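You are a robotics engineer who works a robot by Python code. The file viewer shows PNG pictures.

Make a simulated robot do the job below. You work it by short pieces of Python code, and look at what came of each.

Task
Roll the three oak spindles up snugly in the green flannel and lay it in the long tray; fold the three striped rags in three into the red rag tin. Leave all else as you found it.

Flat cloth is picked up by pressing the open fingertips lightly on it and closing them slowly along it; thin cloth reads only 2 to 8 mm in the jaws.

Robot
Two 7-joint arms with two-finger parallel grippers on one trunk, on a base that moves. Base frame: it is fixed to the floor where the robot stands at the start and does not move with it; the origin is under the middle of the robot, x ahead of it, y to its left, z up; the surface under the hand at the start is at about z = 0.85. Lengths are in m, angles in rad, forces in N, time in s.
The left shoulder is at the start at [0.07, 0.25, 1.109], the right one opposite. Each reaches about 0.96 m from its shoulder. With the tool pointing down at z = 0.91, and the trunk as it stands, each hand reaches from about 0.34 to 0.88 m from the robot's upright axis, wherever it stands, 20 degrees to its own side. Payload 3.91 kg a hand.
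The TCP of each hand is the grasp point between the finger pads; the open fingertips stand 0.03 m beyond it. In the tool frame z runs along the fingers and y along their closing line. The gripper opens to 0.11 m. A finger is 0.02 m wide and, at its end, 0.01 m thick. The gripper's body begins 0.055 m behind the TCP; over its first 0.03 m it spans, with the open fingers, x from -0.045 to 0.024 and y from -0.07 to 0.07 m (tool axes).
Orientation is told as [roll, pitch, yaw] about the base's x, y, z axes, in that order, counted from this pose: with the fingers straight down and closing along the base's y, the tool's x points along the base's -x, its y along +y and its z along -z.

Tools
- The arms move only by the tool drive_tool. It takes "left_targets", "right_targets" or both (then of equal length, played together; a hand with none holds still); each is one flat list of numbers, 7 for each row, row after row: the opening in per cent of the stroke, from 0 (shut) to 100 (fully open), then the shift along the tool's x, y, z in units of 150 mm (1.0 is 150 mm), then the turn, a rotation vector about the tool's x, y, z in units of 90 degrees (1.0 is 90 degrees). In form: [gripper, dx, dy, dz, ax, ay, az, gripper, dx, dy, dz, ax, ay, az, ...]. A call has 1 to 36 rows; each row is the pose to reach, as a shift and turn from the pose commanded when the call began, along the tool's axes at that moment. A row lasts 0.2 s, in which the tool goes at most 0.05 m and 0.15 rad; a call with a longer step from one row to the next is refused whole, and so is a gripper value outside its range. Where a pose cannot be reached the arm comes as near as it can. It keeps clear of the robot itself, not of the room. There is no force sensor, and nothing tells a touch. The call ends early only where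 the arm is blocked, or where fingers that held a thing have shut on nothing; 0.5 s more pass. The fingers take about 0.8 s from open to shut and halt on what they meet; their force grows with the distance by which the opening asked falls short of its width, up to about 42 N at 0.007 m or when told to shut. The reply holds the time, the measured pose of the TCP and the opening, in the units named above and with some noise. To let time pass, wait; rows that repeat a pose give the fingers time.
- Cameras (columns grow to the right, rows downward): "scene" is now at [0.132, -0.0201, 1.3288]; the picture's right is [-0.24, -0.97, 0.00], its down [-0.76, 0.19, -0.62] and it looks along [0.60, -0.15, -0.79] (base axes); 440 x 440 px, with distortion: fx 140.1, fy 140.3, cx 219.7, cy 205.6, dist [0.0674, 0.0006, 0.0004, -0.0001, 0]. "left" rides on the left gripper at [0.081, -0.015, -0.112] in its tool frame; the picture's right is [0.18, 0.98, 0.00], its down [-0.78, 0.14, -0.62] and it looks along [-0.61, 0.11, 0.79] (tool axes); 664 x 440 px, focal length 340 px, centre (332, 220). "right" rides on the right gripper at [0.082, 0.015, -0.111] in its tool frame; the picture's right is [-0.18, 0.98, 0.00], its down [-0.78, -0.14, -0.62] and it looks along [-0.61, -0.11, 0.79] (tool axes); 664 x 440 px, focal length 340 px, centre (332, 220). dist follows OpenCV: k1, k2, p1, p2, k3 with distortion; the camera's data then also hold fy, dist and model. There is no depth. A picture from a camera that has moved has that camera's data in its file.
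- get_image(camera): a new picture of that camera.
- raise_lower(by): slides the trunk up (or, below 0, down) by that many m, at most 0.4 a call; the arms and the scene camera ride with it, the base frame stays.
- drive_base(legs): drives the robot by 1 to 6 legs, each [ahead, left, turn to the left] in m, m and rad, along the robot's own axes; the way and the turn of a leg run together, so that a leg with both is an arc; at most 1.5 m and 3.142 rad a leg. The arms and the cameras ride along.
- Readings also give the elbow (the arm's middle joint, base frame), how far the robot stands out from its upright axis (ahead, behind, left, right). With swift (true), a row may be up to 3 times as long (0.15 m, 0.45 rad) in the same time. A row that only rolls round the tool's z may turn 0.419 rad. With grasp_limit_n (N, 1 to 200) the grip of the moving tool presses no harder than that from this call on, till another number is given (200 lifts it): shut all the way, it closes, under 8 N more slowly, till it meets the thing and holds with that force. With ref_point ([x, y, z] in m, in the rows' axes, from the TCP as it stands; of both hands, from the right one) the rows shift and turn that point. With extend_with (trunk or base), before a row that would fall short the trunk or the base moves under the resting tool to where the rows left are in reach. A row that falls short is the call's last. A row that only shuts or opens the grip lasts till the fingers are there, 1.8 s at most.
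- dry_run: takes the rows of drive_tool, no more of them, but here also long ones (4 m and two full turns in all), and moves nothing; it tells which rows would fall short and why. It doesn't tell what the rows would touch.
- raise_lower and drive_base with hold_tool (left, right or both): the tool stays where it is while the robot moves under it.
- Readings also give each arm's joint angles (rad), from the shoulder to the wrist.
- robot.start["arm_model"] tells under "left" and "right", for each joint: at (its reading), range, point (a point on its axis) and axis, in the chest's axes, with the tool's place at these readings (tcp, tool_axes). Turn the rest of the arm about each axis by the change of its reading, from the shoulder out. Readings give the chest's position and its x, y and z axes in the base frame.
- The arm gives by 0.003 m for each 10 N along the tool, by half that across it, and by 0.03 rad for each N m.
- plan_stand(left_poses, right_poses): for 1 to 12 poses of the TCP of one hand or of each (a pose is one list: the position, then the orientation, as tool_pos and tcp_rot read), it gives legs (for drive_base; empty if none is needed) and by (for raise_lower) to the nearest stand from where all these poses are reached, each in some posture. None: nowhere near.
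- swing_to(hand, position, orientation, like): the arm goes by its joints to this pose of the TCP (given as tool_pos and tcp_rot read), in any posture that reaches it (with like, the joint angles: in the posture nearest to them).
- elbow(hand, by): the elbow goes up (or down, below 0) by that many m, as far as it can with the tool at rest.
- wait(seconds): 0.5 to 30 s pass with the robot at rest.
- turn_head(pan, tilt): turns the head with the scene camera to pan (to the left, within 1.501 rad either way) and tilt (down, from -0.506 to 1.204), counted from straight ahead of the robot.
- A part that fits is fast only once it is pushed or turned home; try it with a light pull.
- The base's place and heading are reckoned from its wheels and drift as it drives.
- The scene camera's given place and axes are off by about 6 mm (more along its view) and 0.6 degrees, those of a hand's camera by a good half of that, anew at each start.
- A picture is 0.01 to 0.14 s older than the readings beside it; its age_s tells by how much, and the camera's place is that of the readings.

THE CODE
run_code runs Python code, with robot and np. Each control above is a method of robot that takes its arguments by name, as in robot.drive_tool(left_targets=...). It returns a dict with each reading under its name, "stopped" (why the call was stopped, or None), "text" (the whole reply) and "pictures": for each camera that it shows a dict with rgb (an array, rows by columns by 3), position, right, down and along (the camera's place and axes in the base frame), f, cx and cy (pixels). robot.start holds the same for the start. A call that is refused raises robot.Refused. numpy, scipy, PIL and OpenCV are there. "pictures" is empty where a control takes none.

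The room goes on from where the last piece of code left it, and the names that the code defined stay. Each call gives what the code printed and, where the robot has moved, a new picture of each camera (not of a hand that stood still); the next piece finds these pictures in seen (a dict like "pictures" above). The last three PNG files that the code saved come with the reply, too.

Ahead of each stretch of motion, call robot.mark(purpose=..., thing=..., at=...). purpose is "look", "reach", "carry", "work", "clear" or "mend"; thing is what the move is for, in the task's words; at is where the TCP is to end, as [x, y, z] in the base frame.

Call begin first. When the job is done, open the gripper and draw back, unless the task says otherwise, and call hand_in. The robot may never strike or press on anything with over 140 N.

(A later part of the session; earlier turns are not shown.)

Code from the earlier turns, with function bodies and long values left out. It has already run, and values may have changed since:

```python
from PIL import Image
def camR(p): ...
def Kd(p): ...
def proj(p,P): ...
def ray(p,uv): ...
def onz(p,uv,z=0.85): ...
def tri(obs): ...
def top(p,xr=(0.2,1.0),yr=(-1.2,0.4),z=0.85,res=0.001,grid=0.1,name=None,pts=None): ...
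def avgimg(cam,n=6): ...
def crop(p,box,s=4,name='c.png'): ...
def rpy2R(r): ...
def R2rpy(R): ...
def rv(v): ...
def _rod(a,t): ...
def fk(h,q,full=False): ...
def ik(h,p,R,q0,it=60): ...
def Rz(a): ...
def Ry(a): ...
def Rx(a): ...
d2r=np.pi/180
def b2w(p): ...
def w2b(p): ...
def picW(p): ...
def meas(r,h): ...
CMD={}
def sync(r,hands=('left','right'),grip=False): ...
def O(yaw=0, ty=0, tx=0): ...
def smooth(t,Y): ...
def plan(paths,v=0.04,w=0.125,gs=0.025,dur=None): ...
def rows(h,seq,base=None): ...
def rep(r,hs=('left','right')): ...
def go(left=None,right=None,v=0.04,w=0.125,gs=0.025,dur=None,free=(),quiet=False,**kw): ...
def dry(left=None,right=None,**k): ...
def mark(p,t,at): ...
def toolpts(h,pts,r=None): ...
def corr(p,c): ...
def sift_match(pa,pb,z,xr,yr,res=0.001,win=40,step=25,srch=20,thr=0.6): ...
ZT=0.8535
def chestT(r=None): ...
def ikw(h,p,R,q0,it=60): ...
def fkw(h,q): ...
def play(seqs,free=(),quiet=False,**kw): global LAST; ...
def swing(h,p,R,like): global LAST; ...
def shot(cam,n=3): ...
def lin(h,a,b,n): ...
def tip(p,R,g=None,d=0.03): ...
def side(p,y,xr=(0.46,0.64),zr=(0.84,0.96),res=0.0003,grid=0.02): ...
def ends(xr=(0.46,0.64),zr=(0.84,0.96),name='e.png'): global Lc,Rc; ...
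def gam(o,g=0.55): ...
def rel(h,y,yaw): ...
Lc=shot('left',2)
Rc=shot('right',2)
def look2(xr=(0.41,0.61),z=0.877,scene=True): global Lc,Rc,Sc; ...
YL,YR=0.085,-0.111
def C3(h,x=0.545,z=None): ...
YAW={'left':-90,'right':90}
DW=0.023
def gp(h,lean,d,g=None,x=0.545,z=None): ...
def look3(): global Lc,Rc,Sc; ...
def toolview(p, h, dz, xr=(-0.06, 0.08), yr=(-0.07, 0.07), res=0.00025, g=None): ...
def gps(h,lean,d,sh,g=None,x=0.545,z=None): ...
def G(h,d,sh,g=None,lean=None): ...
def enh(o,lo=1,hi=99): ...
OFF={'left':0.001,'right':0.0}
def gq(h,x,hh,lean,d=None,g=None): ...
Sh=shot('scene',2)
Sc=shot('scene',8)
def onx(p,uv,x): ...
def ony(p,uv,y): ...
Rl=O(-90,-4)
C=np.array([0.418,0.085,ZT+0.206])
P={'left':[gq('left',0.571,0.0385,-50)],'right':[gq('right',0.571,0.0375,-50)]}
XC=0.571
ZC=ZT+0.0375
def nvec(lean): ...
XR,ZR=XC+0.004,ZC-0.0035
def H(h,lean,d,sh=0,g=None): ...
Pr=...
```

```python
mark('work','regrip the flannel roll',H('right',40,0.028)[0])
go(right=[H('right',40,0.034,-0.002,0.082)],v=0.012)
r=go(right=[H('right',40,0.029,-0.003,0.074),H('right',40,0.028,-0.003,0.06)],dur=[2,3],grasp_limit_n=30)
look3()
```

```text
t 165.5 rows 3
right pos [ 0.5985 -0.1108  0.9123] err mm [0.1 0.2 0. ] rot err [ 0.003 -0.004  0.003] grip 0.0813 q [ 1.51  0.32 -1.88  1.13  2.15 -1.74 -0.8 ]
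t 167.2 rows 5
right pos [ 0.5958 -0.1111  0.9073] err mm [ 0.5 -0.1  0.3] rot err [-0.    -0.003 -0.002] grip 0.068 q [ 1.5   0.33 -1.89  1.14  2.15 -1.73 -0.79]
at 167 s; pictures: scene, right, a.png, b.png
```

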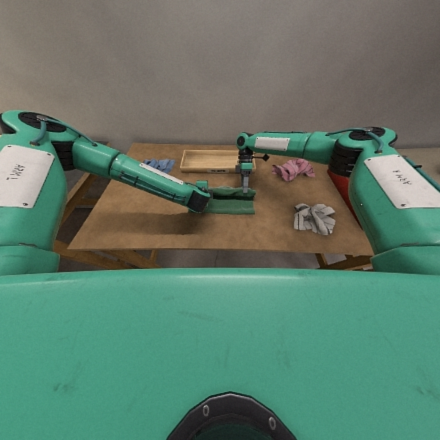

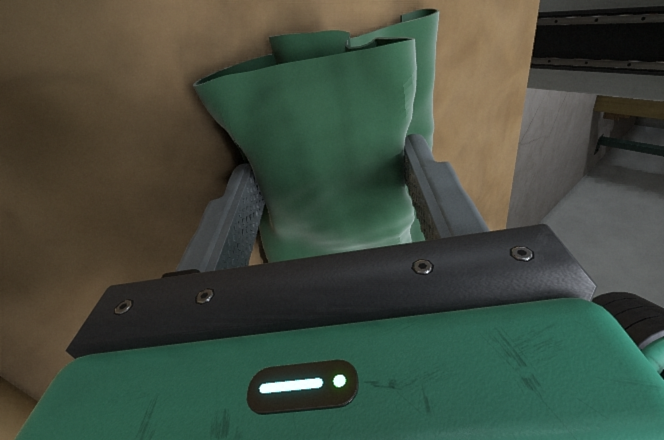

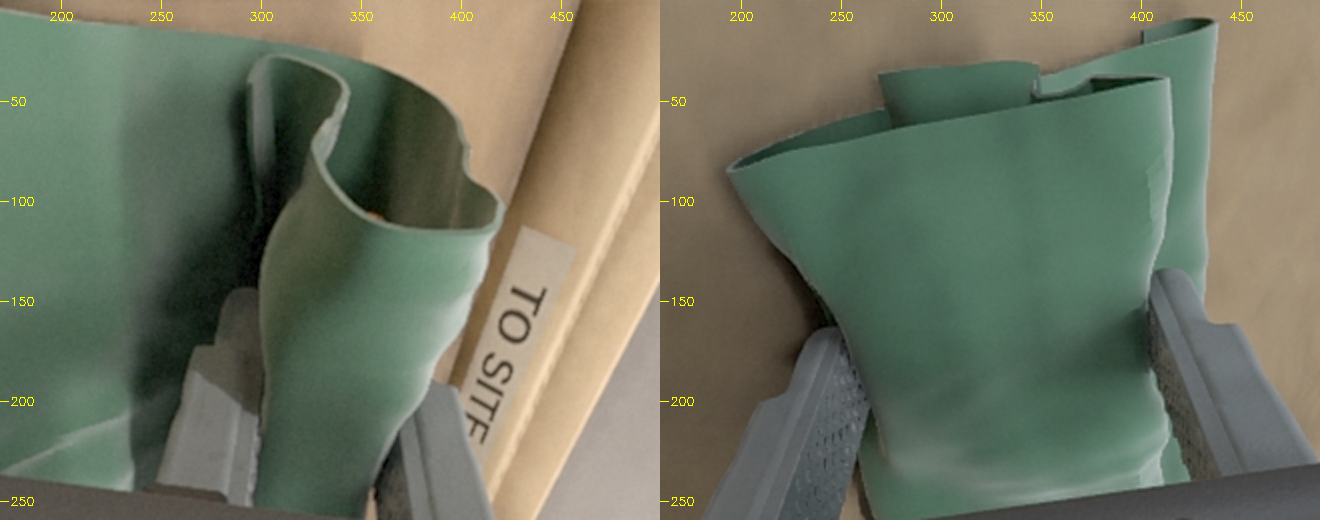

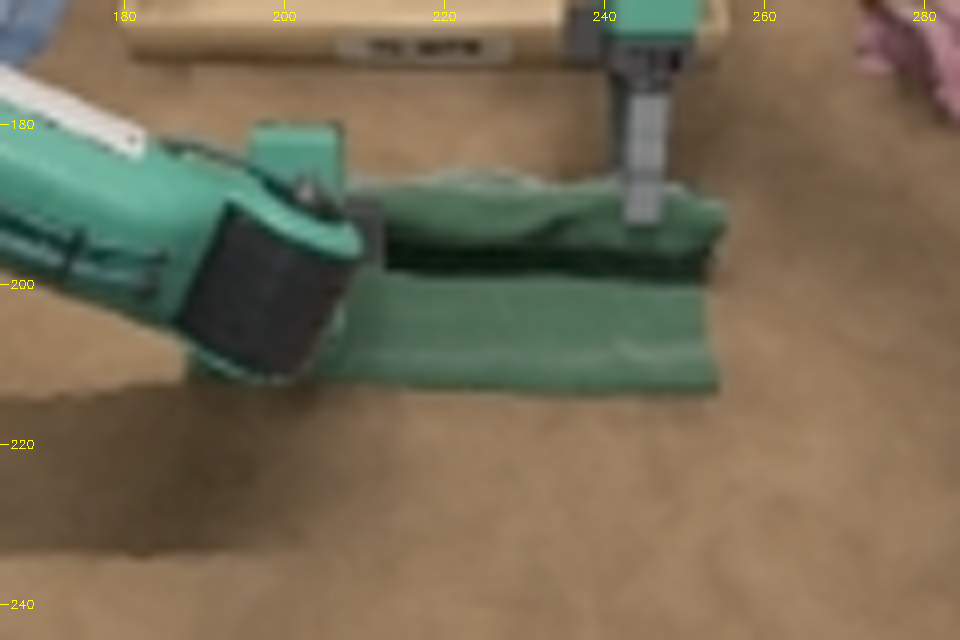

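```python
mark('work','roll the spindles up in the green flannel',[0.561,YL,0.93])
go(left=[gps('left',-50,0.002,-0.004,0.036,XC,ZC+0.001)],dur=[2],quiet=True)
go(left=[gps('left',-50,0.04,-0.002,0.040,XC,ZC+0.001),gps('left',-48,0.078,0,0.045,XC,ZC+0.001)],v=[0.014,0.02],quiet=True)
Ax,Az=0.5947,ZT+0.0032
def onA(h,th,d,g=None,lift=0.0):
    # row pivoting on its low edge, th = tilt of the row from flat (deg)
    c=np.array([Ax,0,Az])+Ry(th*d2r)@np.array([-0.0335,0,0.011])
    return gp(h,th,d,g,c[0],c[2]+OFF[h]+lift)
print(onA('right',40,0.028)[0],CMD['right'][0])
r=go(left=[tip([0.535,YL,0.935],O(-90,-28),0.07),tip([0.561,YL,0.905],O(-90,0),0.092)],right=[onA('right',20,0.028),onA('right',0,0.028,None,0.001)],v=0.02,w=0.11)
look3()
a=top(Lc,xr=(0.47,0.65),yr=(-0.02,0.18),z=0.878,res=0.0003,grid=0.02);b=top(Rc,xr=(0.47,0.65),yr=(-0.21,-0.01),z=0.878,res=0.0003,grid=0.02)
Image.fromarray(gam(np.hstack([a,b]),0.6)).save('t0.png')
```

```text
[ 0.5941 -0.111   0.9081] [ 0.5953 -0.111   0.907 ]
t 171.5 rows 8
left pos [0.5603 0.0855 0.9353] err mm [-0.7  0.5  0.3] rot err [-0.002 -0.002 -0.004] grip 0.0923 q [ 1.69  0.46 -1.92  1.76  1.62 -1.26 -0.31]
right pos [ 0.5609 -0.1107  0.897 ] err mm [-0.3  0.3  0.3] rot err [ 0.002 -0.002  0.001] grip 0.068 q [ 1.67  0.53 -1.99  1.79  1.57 -1.19 -0.31]
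at 171 s; pictures: scene, right, left, a.png, b.png, t0.png
```

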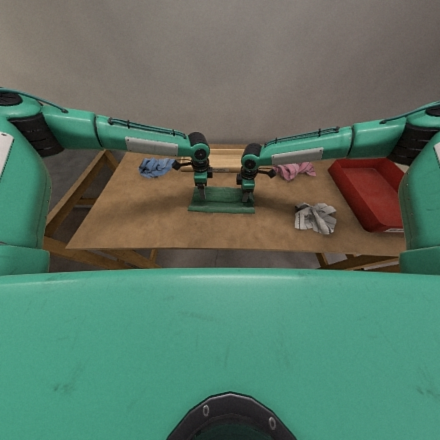

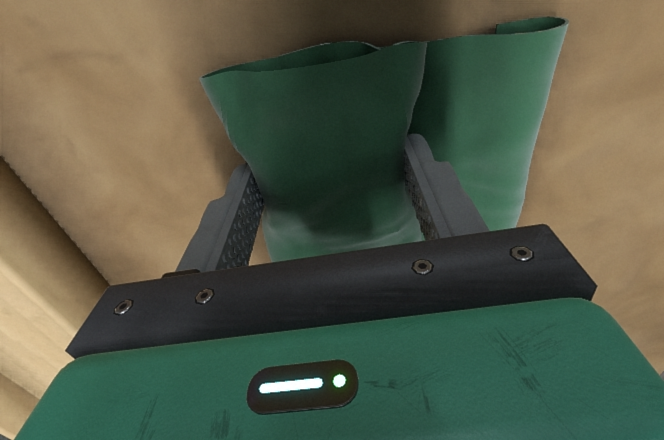

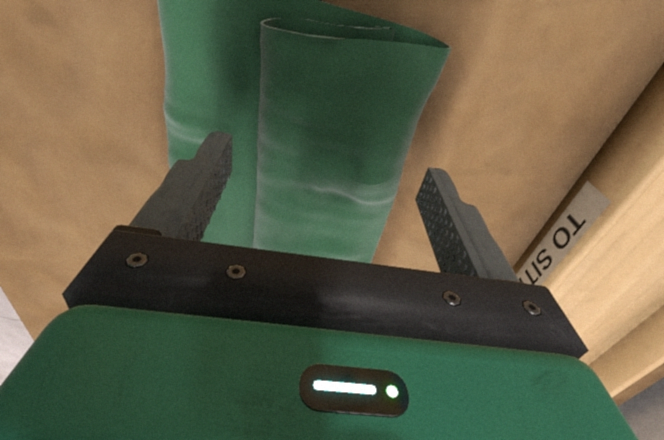

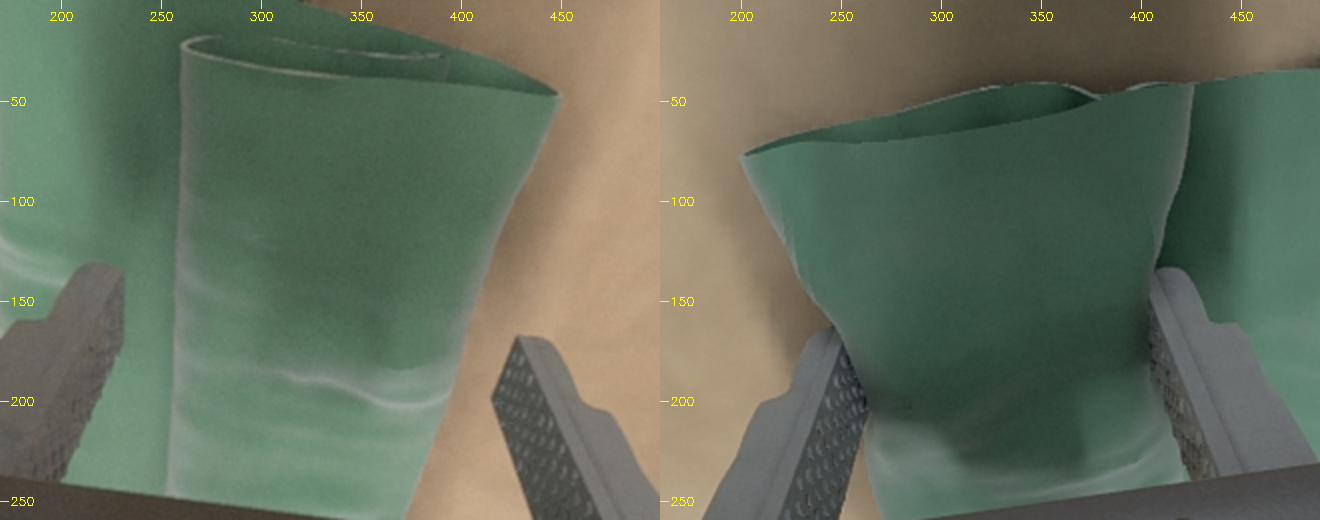

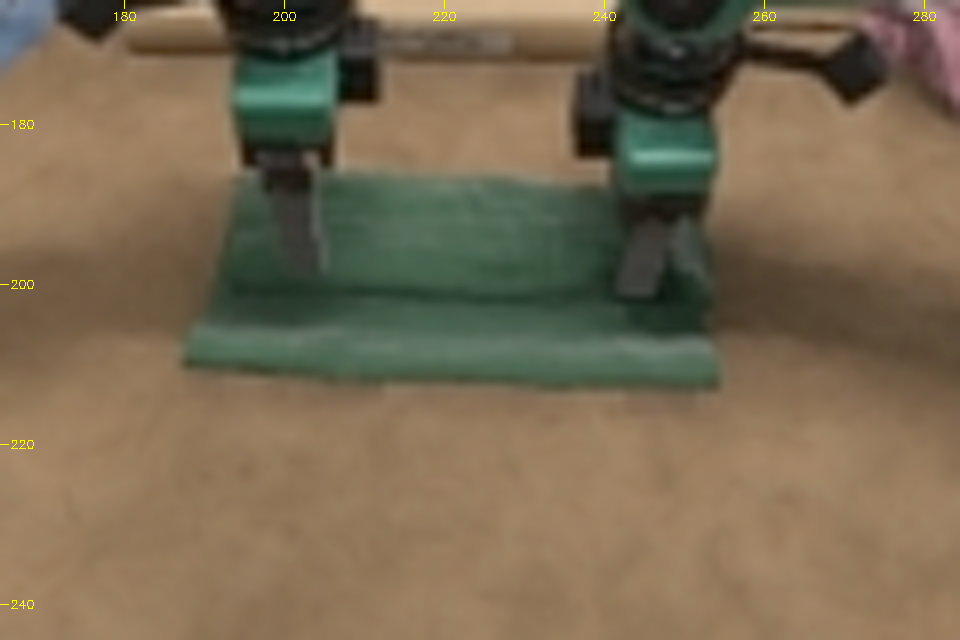

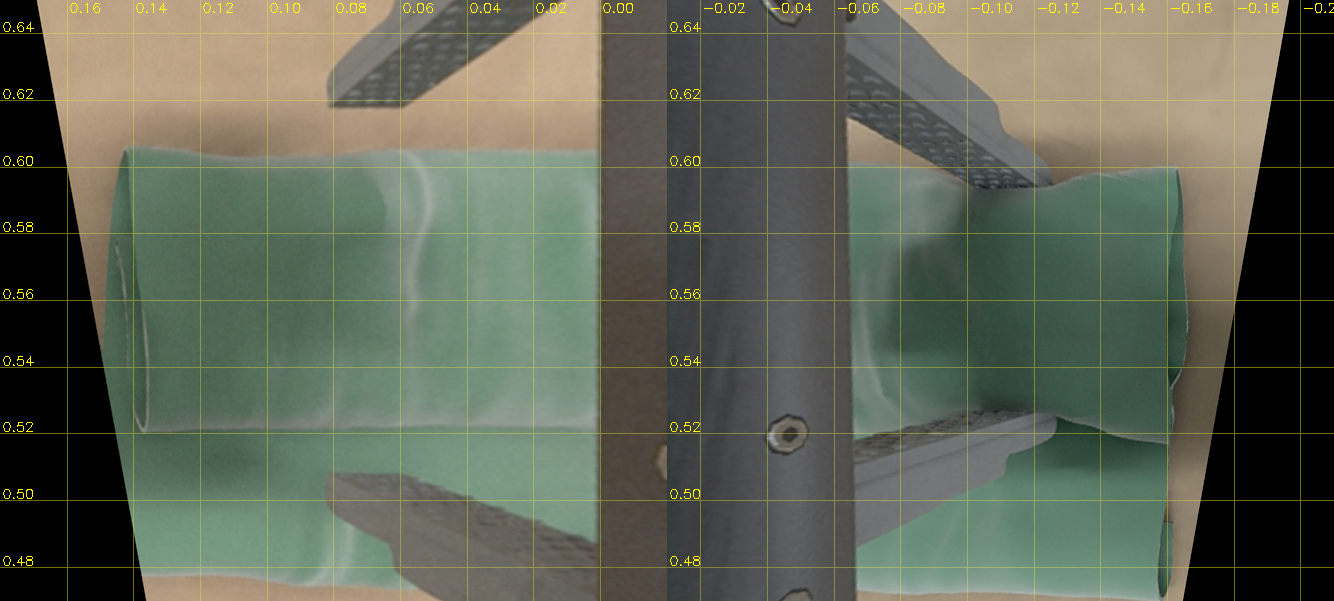

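```python
mark('work','regrip the flannel roll',[0.565,YL,0.891])
go(left=[tip([0.563,YL,0.885],O(-90),0.094),tip([0.563,YL,0.861],O(-90),0.094)],right=[tip([0.561,YR,0.867],O(90),0.077),tip([0.561,YR,0.860],O(90),0.077)],v=0.014,dur=[3,2],quiet=True)
r=go(left=[tip([0.566,YL,0.861],O(-90),0.058)],right=[tip([0.562,YR,0.860],O(90),0.058)],dur=[5])
assert all(0.064<r[h+'_gripper_width']<0.078 for h in YAW)
XC=0.548;ZC=ZT+0.047
P={h:[gq(h,0.562,0.028,-14,DW),gq(h,0.555,0.040,-30,DW),gq(h,XC,0.047,-45,DW)] for h in YAW}
mark('work','roll the spindles up in the green flannel',P['left'][-1][0])
r=go(left=P['left'],right=P['right'],v=0.012,w=0.11)
look3()
```

```text
t 175.6 rows 5
left pos [0.5652 0.0855 0.8918] err mm [-0.8  0.5  0.8] rot err [ 0.002 -0.    -0.009] grip 0.068 q [ 1.63  0.43 -1.96  1.71  1.57 -1.2  -0.33]
right pos [ 0.5615 -0.1112  0.8907] err mm [-0.5 -0.2  0.7] rot err [ 0.003 -0.011 -0.002] grip 0.068 q [ 1.66  0.53 -2.    1.79  1.55 -1.18 -0.31]
t 177.7 rows 8
left pos [0.5316 0.0861 0.9188] err mm [-0.1  1.1  1. ] rot err [ 0.    -0.013  0.002] grip 0.0675 q [ 1.64  0.44 -2.12  2.17  0.51 -1.38  0.46]
right pos [ 0.5311 -0.1116  0.9164] err mm [-0.7 -0.6 -0.4] rot err [-0.004  0.005  0.005] grip 0.0682 q [ 1.64  0.55 -2.14  2.22  0.49 -1.36  0.43]
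at 178 s; pictures: scene, right, left, a.png, b.png
```

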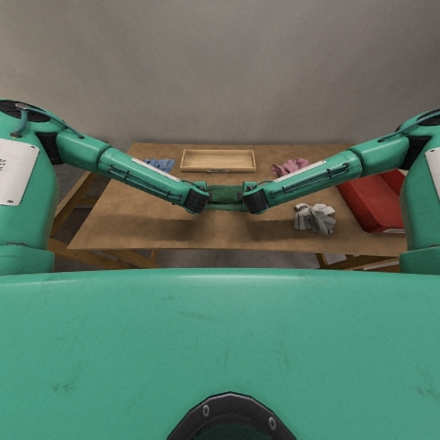

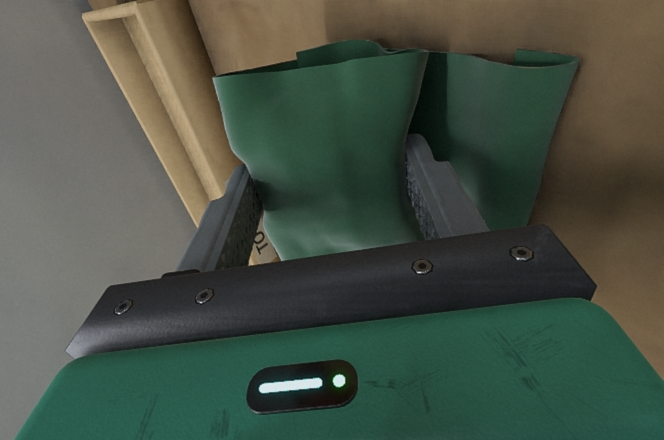

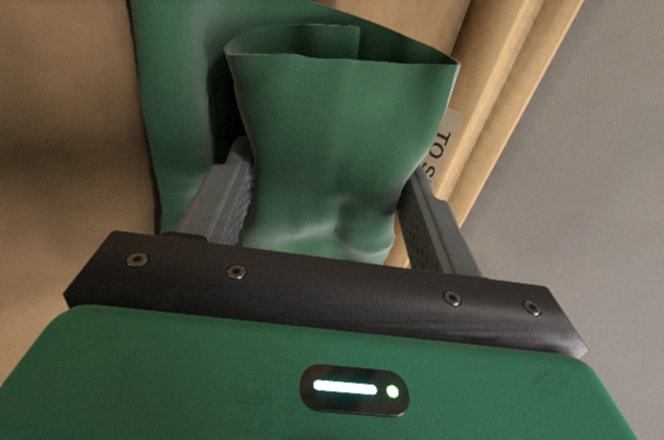

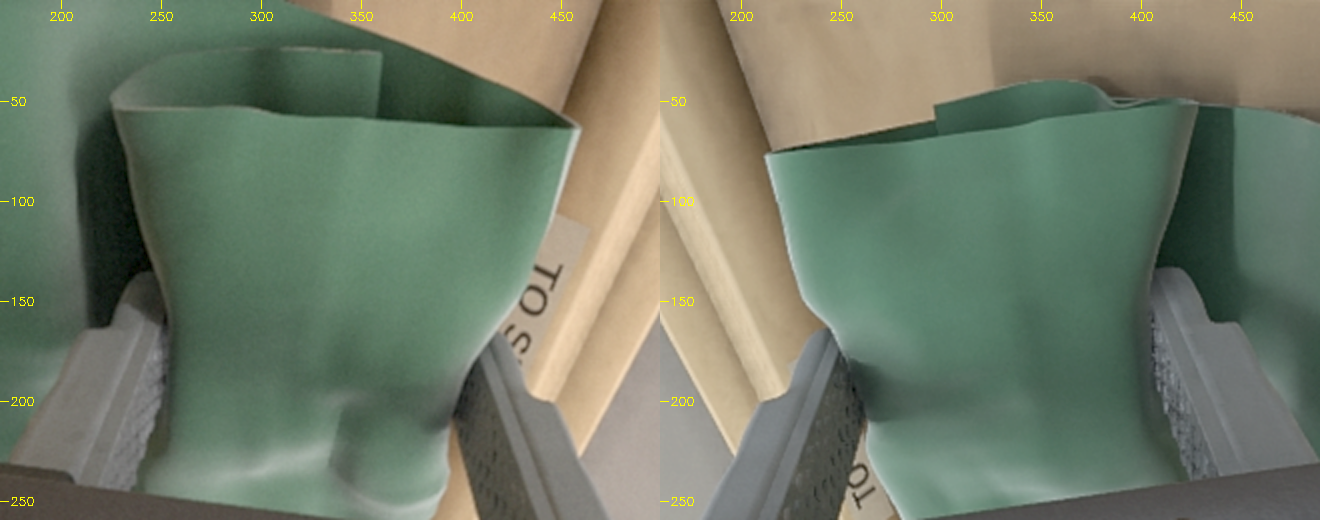

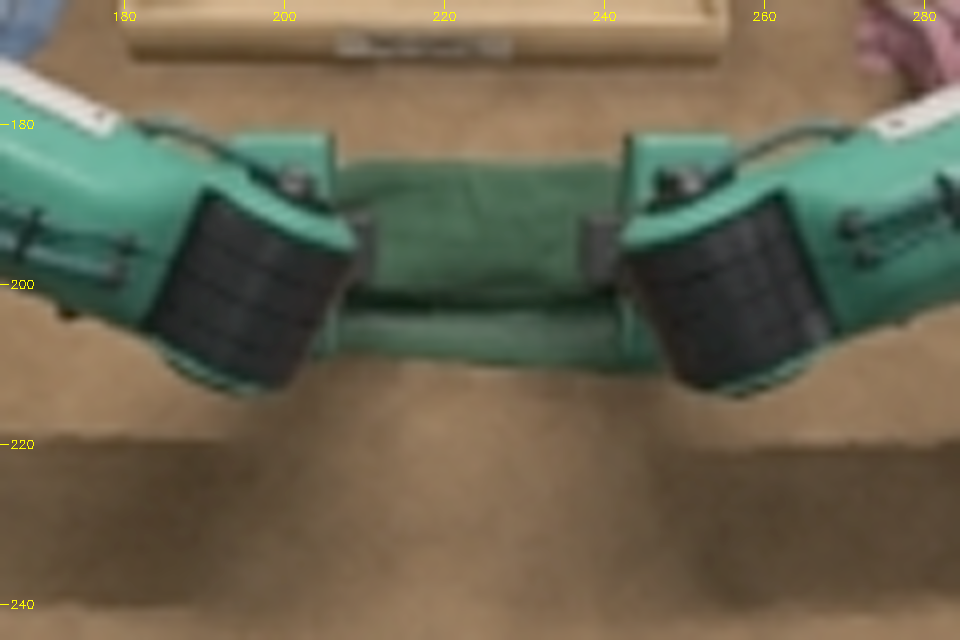

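```python
def K(h,lean,d,sh=0,g=None): return gps(h,lean,d,sh,g,XC,ZC+OFF[h])
Pr=[K('right',-45,DW,0,0.081),K('right',-44,0.055,0,0.081),K('right',-5,0.094,0,0.062),K('right',45,0.08,-0.005,0.048)]
mark('work','regrip the flannel roll',Pr[-1][0])
go(right=Pr[:1],dur=[2],quiet=True)
r=go(right=Pr[1:],v=0.024)
look3()
Image.fromarray(np.hstack([toolview(Rc,'right',0.08-0.034),toolview(Rc,'right',0.08+0.03)])).save('c.png')
```

```text
t 182.4 rows 15
right pos [ 0.608  -0.1105  0.9542] err mm [-0.1  0.5  0.7] rot err [ 0.002 -0.002  0.001] grip 0.0494 q [ 1.55  0.29 -1.87  1.05  2.24 -1.87 -0.81]
at 182 s; pictures: scene, right, a.png, b.png, c.png
```

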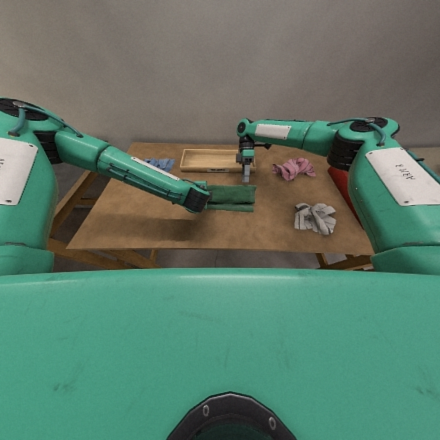

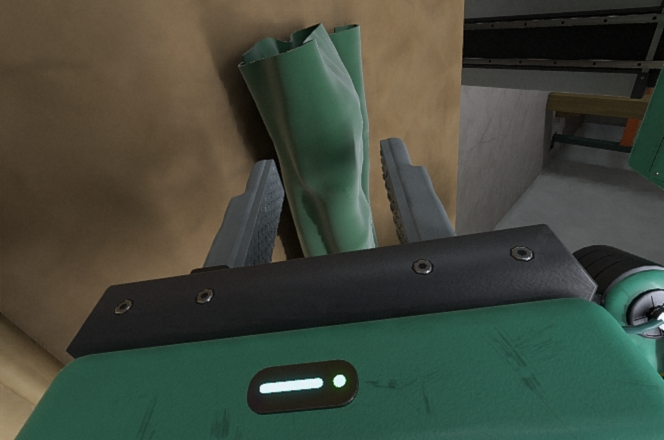

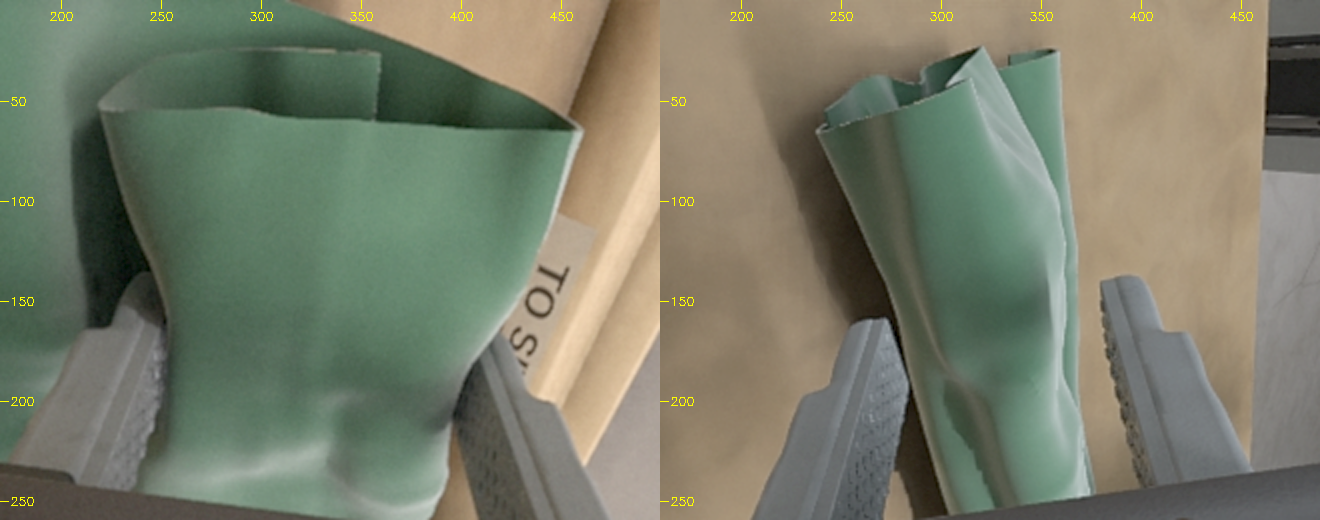

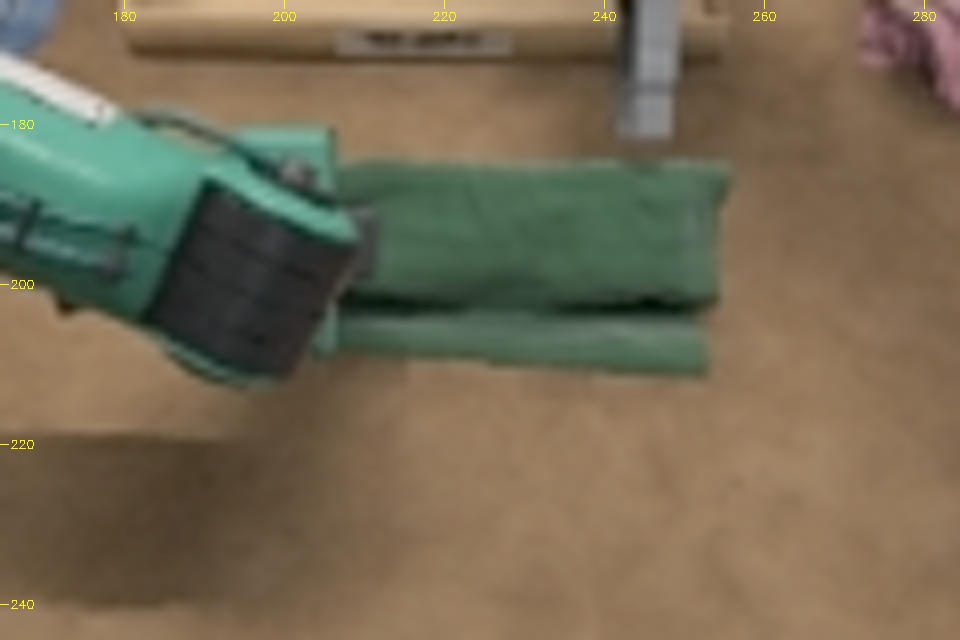

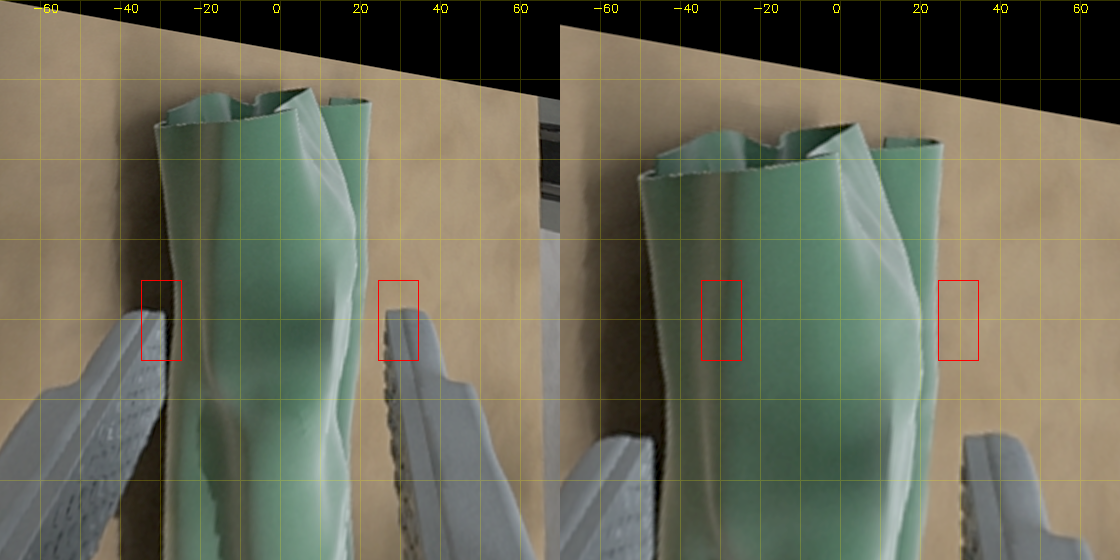

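```python
mark('work','regrip the flannel roll',K('right',45,0.002)[0])
go(right=[K('right',45,0.062,-0.002,0.049),K('right',45,0.03,0.0,0.049),K('right',45,0.002,0.002,0.048)],v=0.016,quiet=True)
r=go(right=[K('right',45,0.002,0,0.012)],dur=[4],grasp_limit_n=42)
assert 0.021<r['right_gripper_width']<0.034
mark('work','roll the spindles up in the green flannel',K('right',-45,0.002)[0])
go(left=[K('left',-45,DW,0,0.083)],dur=[2],quiet=True)
go(left=[K('left',-44,0.07,0,0.085)],v=0.024,quiet=True)
ZC2=ZT+0.056
r=go(left=[K('left',-5,0.098,0,0.09),gps('left',45,0.066,0,0.094,XC,ZC2)],right=[gps('right',-5,0.002,0,None,XC,ZT+0.053),gps('right',-45,0.002,0,None,XC,ZC2)],v=0.024,w=0.12)
look3()
Image.fromarray(np.hstack([toolview(Lc,'left',0.066-0.013,xr=(-0.10,0.07)),toolview(Lc,'left',0.066+0.01,xr=(-0.10,0.07))])).save('c.png')
```

```text
t 185.7 rows 4
right pos [ 0.5495 -0.1111  0.9016] err mm [ 0.1 -0.1 -0.3] rot err [-0.002  0.011  0.   ] grip 0.0255 q [ 1.49  0.38 -1.89  1.27  2.21 -1.73 -0.72]
t 191.0 rows 15
left pos [0.5944 0.0852 0.9562] err mm [-0.2  0.2  0. ] rot err [-0.003  0.002 -0.   ] grip 0.0946 q [ 1.53  0.23 -1.82  1.05  2.22 -1.88 -0.76]
right pos [ 0.5458 -0.1112  0.9108] err mm [-0.8 -0.2 -0.1] rot err [ 0.003 -0.004  0.003] grip 0.0251 q [ 1.65  0.55 -2.15  2.18  0.48 -1.32  0.43]
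at 191 s; pictures: scene, right, left, a.png, b.png, c.png
```

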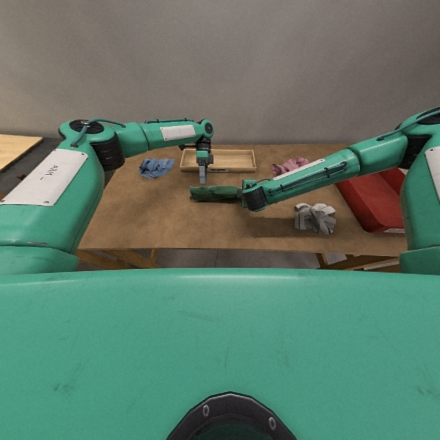

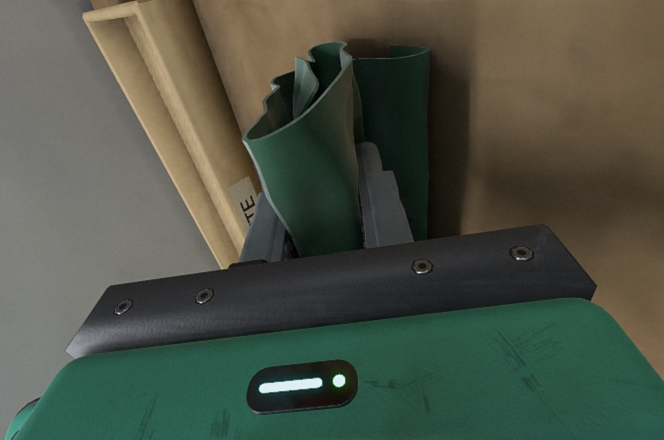

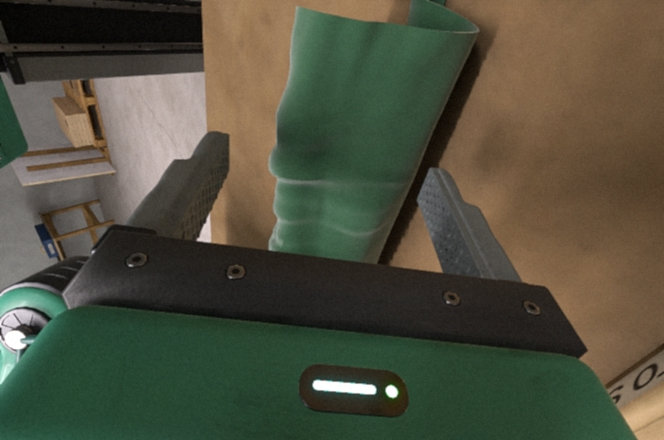

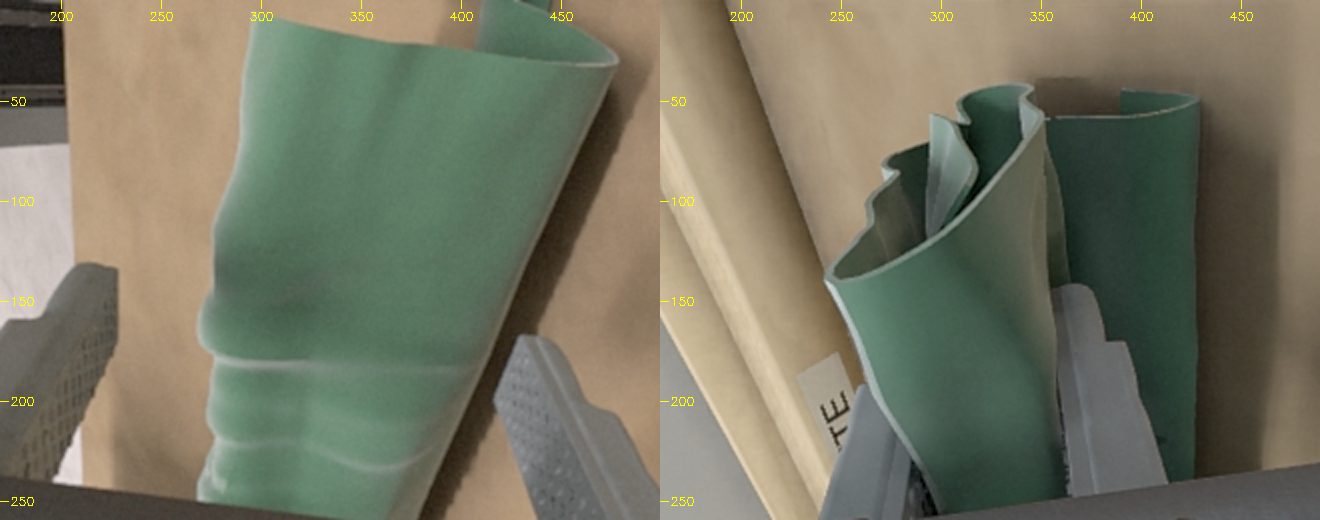

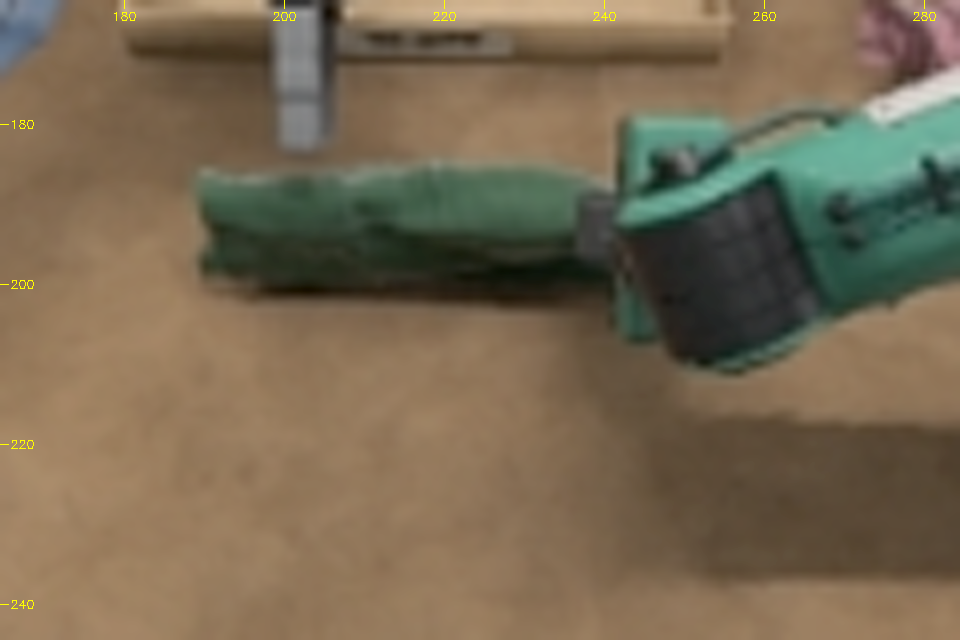

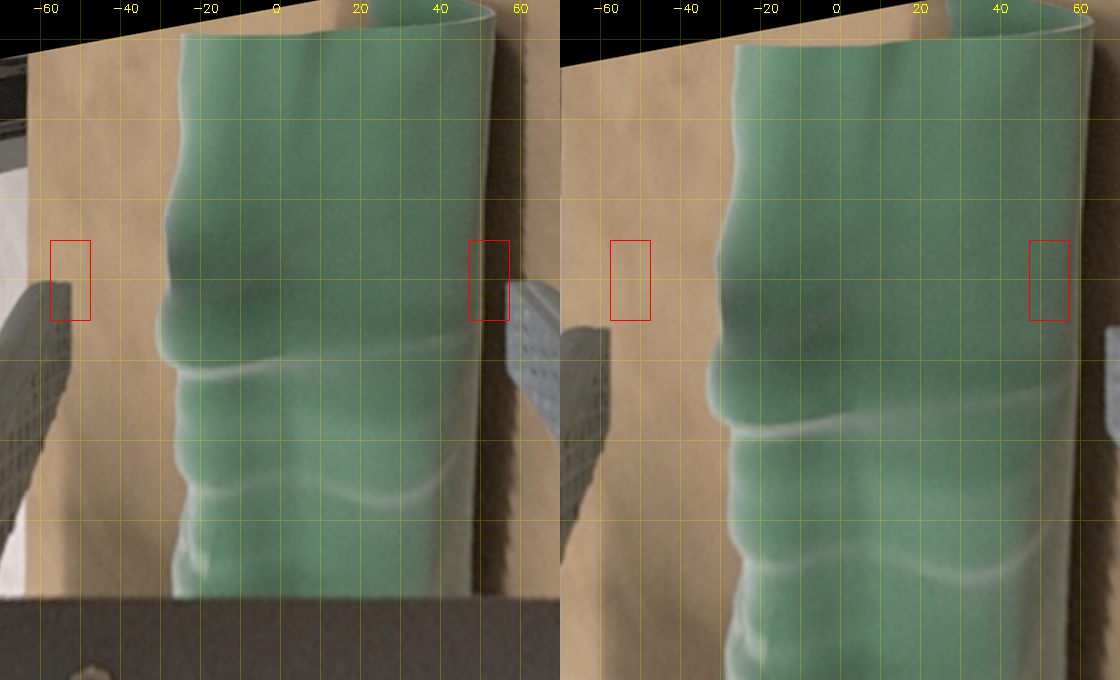

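```python
YL=0.026
DM=0.018
mark('work','regrip the flannel roll',gps('left',45,DM,-0.006,None,XC,ZC2)[0])
p1=gps('left',45,0.056,-0.006,0.092,XC,ZC2);p1[0][1]=0.036
go(left=[p1,gps('left',45,DM,-0.005,0.090,XC,ZC2)],v=0.02,quiet=True)
r=go(left=[gps('left',45,DM,-0.005,0.05,XC,ZC2)],dur=[5],grasp_limit_n=30)
look3()
```

```text
t 194.8 rows 5
left pos [0.5641 0.0261 0.9186] err mm [-0.2  0.1 -0.1] rot err [ 0.002  0.001 -0.002] grip 0.0629 q [ 1.48  0.15 -1.84  1.07  2.23 -1.78 -0.68]
at 195 s; pictures: scene, left, a.png, b.png
```

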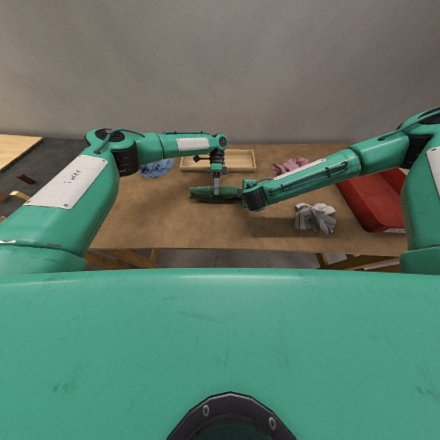

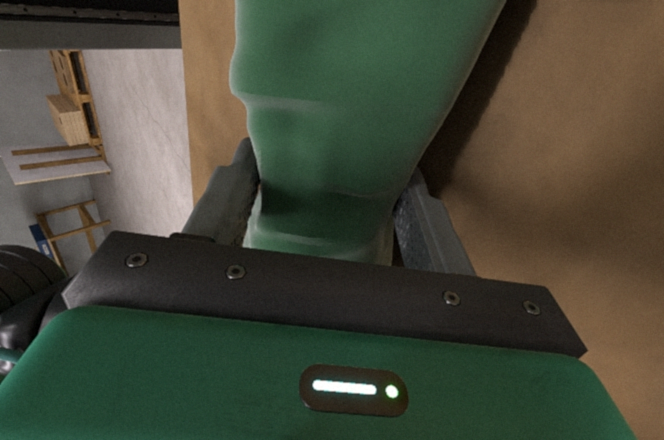

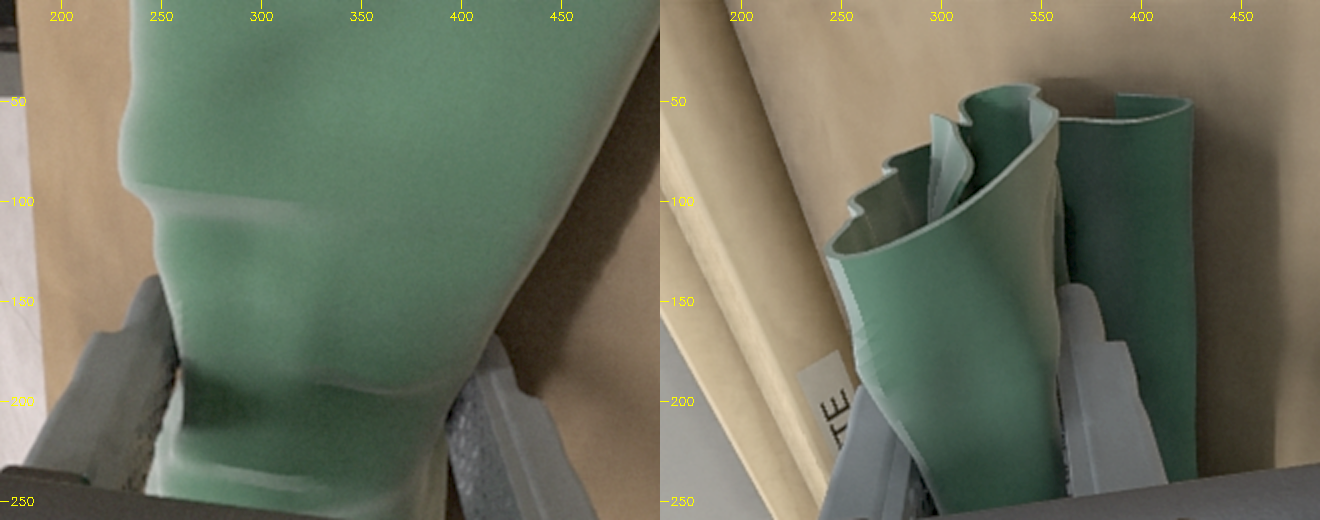

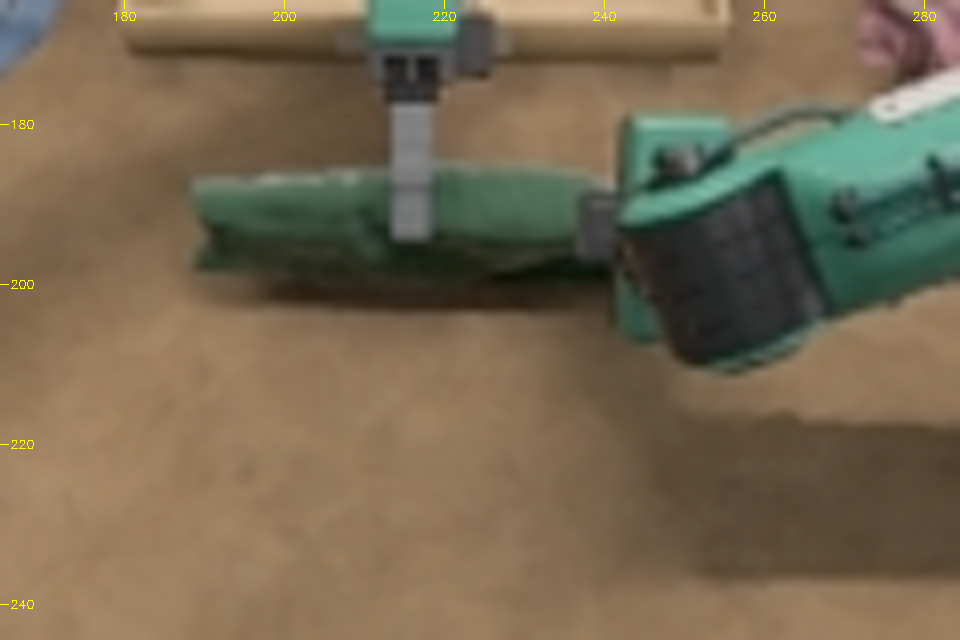

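```python
mark('clear','flannel roll',[0.62,-0.27,1.0])
go(right=[gps('right',-45,0.002,0,0.04,XC,ZC2)],dur=[2],quiet=True)
go(right=[gps('right',-45,0.075,0,0.046,XC,ZC2)],v=0.022,quiet=True)
def RL(x,y,z,lean,g=None): return tip([x,y,z],O(-90,lean),g,DM)
Pl=[RL(0.565,0.028,0.945,34),RL(0.64,0.04,0.985,8),RL(0.735,0.053,0.98,-8),RL(0.767,0.054,0.955,-8)]
Pr=[([0.50,-0.17,0.99],O(90,-30),0.05),([0.58,-0.25,1.01],O(90,-12),0.06),([0.66,-0.27,1.01],O(90,0),0.06),([0.68,-0.27,1.005],O(90,0),0.06)]
dry(left=Pl+[RL(0.767,0.054,0.925,-8),RL(0.812,0.054,0.88,-8)],right=Pr+Pr[-1:]*2)
mark('carry','flannel roll to the long tray',Pl[-1][0])
r=go(left=Pl,right=Pr,v=0.026,w=0.11)
Lc=shot('left',2);Rc=shot('right',2);Sc=shot('scene',4)
Image.fromarray(gam(crop(Sc,(165,110,285,190),8,None),0.8)).save('b.png')
```

```text
12 rows; every row is in reach
t 200.7 rows 12
left pos [0.7643 0.0533 0.9737] err mm [-0.2 -0.7  0.9] rot err [-0.     0.001  0.002] grip 0.0623 q [ 1.65  0.16 -1.87  1.    1.69 -1.28 -0.75]
right pos [ 0.6804 -0.2702  1.0044] err mm [ 0.4 -0.2 -0.6] rot err [ 0.005 -0.007  0.003] grip 0.0596 q [ 1.84  0.7  -2.02  1.47  1.81 -1.32 -0.87]
at 201 s; pictures: scene, right, left, b.png
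```

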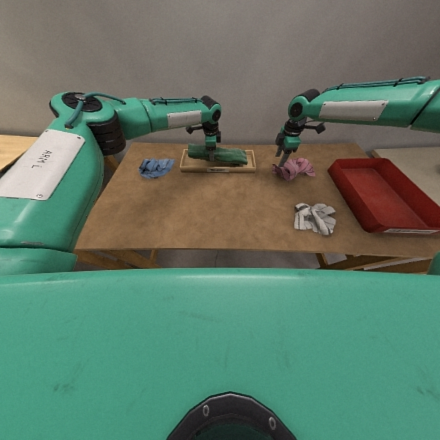

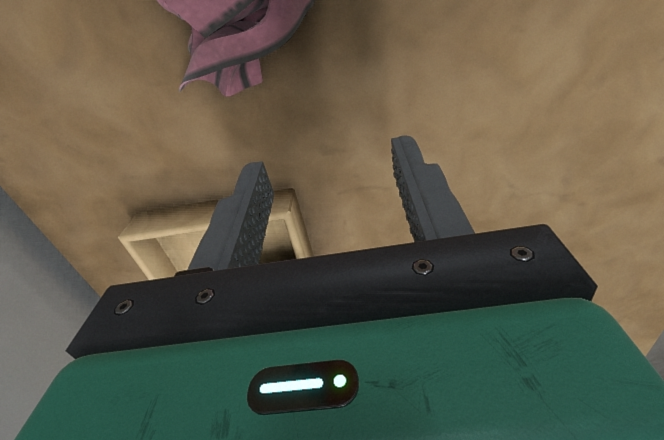

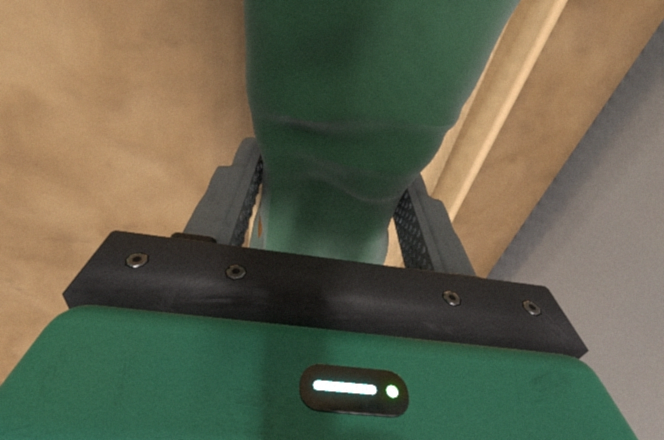

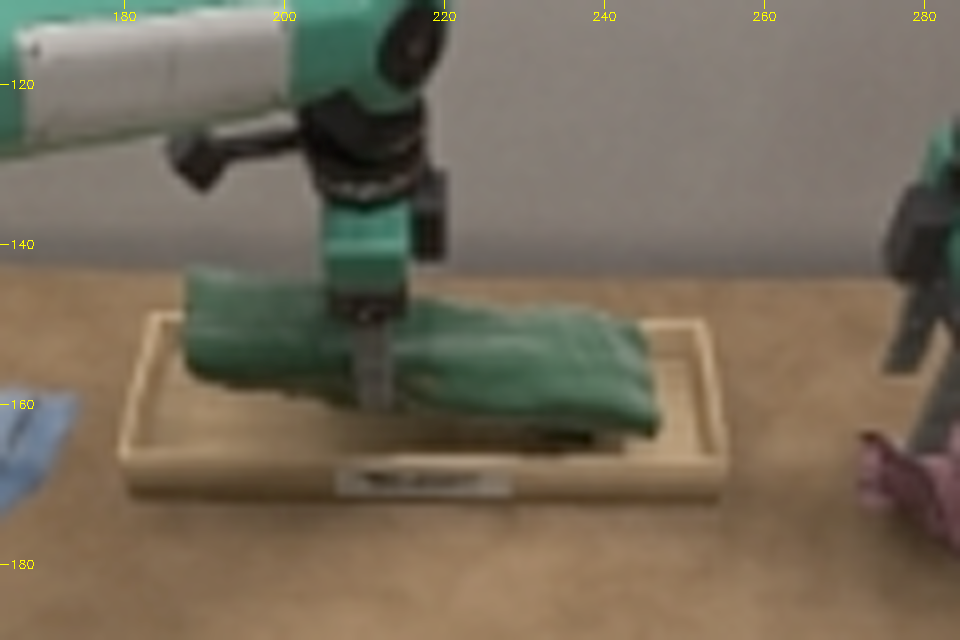

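```python
def RL(x,y,z,lean,tx=0,g=None): return tip([x,y,z],O(-90,lean,tx),g,DM)
Pl=[RL(0.767,0.054,0.93,-8,8),RL(0.79,0.054,0.903,-8,8),RL(0.812,0.054,0.882,-7,7)]
mark('carry','flannel roll to the long tray',Pl[-1][0])
r=go(left=Pl,v=0.014)
Lc=shot('left',2);Sc=shot('scene',4)
Image.fromarray(gam(crop(Sc,(165,110,285,190),8,None),0.8)).save('b.png')
```

```text
t 203.7 rows 7
left pos [0.8096 0.0561 0.9006] err mm [-0.2 -0.1  0.9] rot err [-0.002 -0.003  0.002] grip 0.0623 q [ 1.48  0.06 -1.8   0.65  1.74 -1.18 -1.  ]
at 204 s; pictures: scene, left, b.png
```

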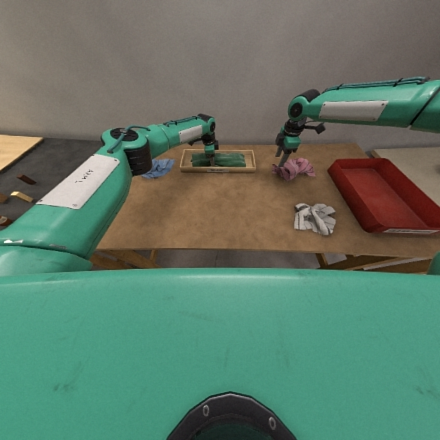

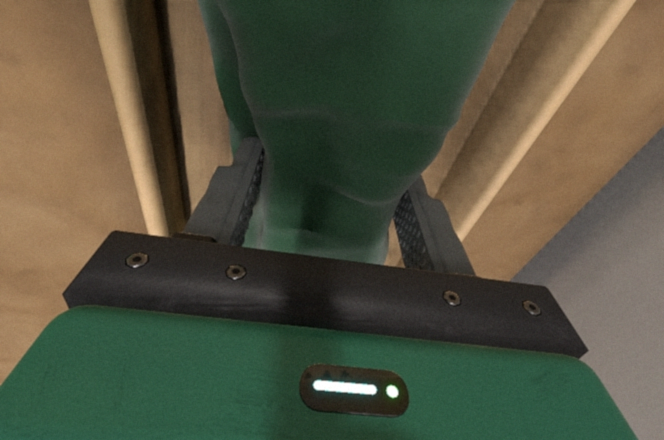

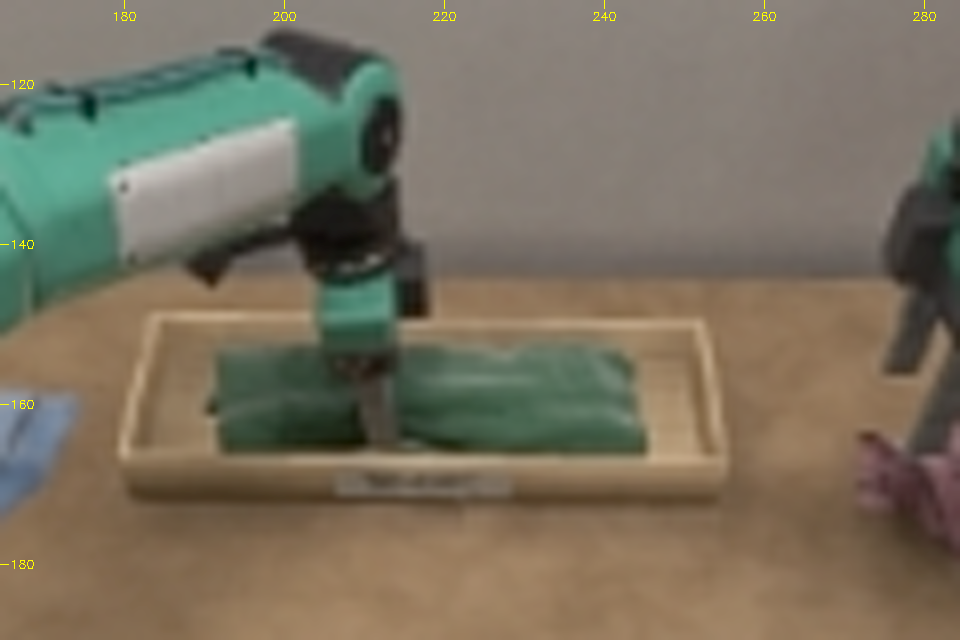

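```python
go(left=[RL(0.813,0.054,0.878,-5,7)],v=0.004)
mark('clear','flannel roll',[0.76,0.17,1.0])
go(left=[RL(0.813,0.054,0.878,-5,7,0.08)],dur=[3],quiet=True)
r=go(left=[RL(0.809,0.056,0.93,-8,7,0.08),([0.77,0.16,1.01],O(-90,-8,8),0.09)],v=[0.018,0.035],free=('left',))
Lc=shot('left',3);Sc=shot('scene',6)
Image.fromarray(gam(crop(Sc,(165,110,285,190),8,None),0.8)).save('b.png')
Image.fromarray(gam(crop(Lc,(220,40,520,280),4,None),0.65)).save('a.png')
```

```text
t 204.3 rows 2
left pos [0.8112 0.0553 0.8969] err mm [-0.2 -0.8  1.1] rot err [ 0.003  0.    -0.002] grip 0.0623 q [ 1.47  0.01 -1.79  0.55  1.76 -1.23 -1.06]
t 212.0 rows 7
left pos [0.7691 0.1607 1.0111] err mm [-0.9  0.7  1.1] rot err [-0.001  0.002 -0.001] grip 0.0883 q [ 1.69  0.42 -1.81  1.12  1.78 -1.25 -0.9 ]
at 212 s; pictures: scene, left, b.png, a.png
```

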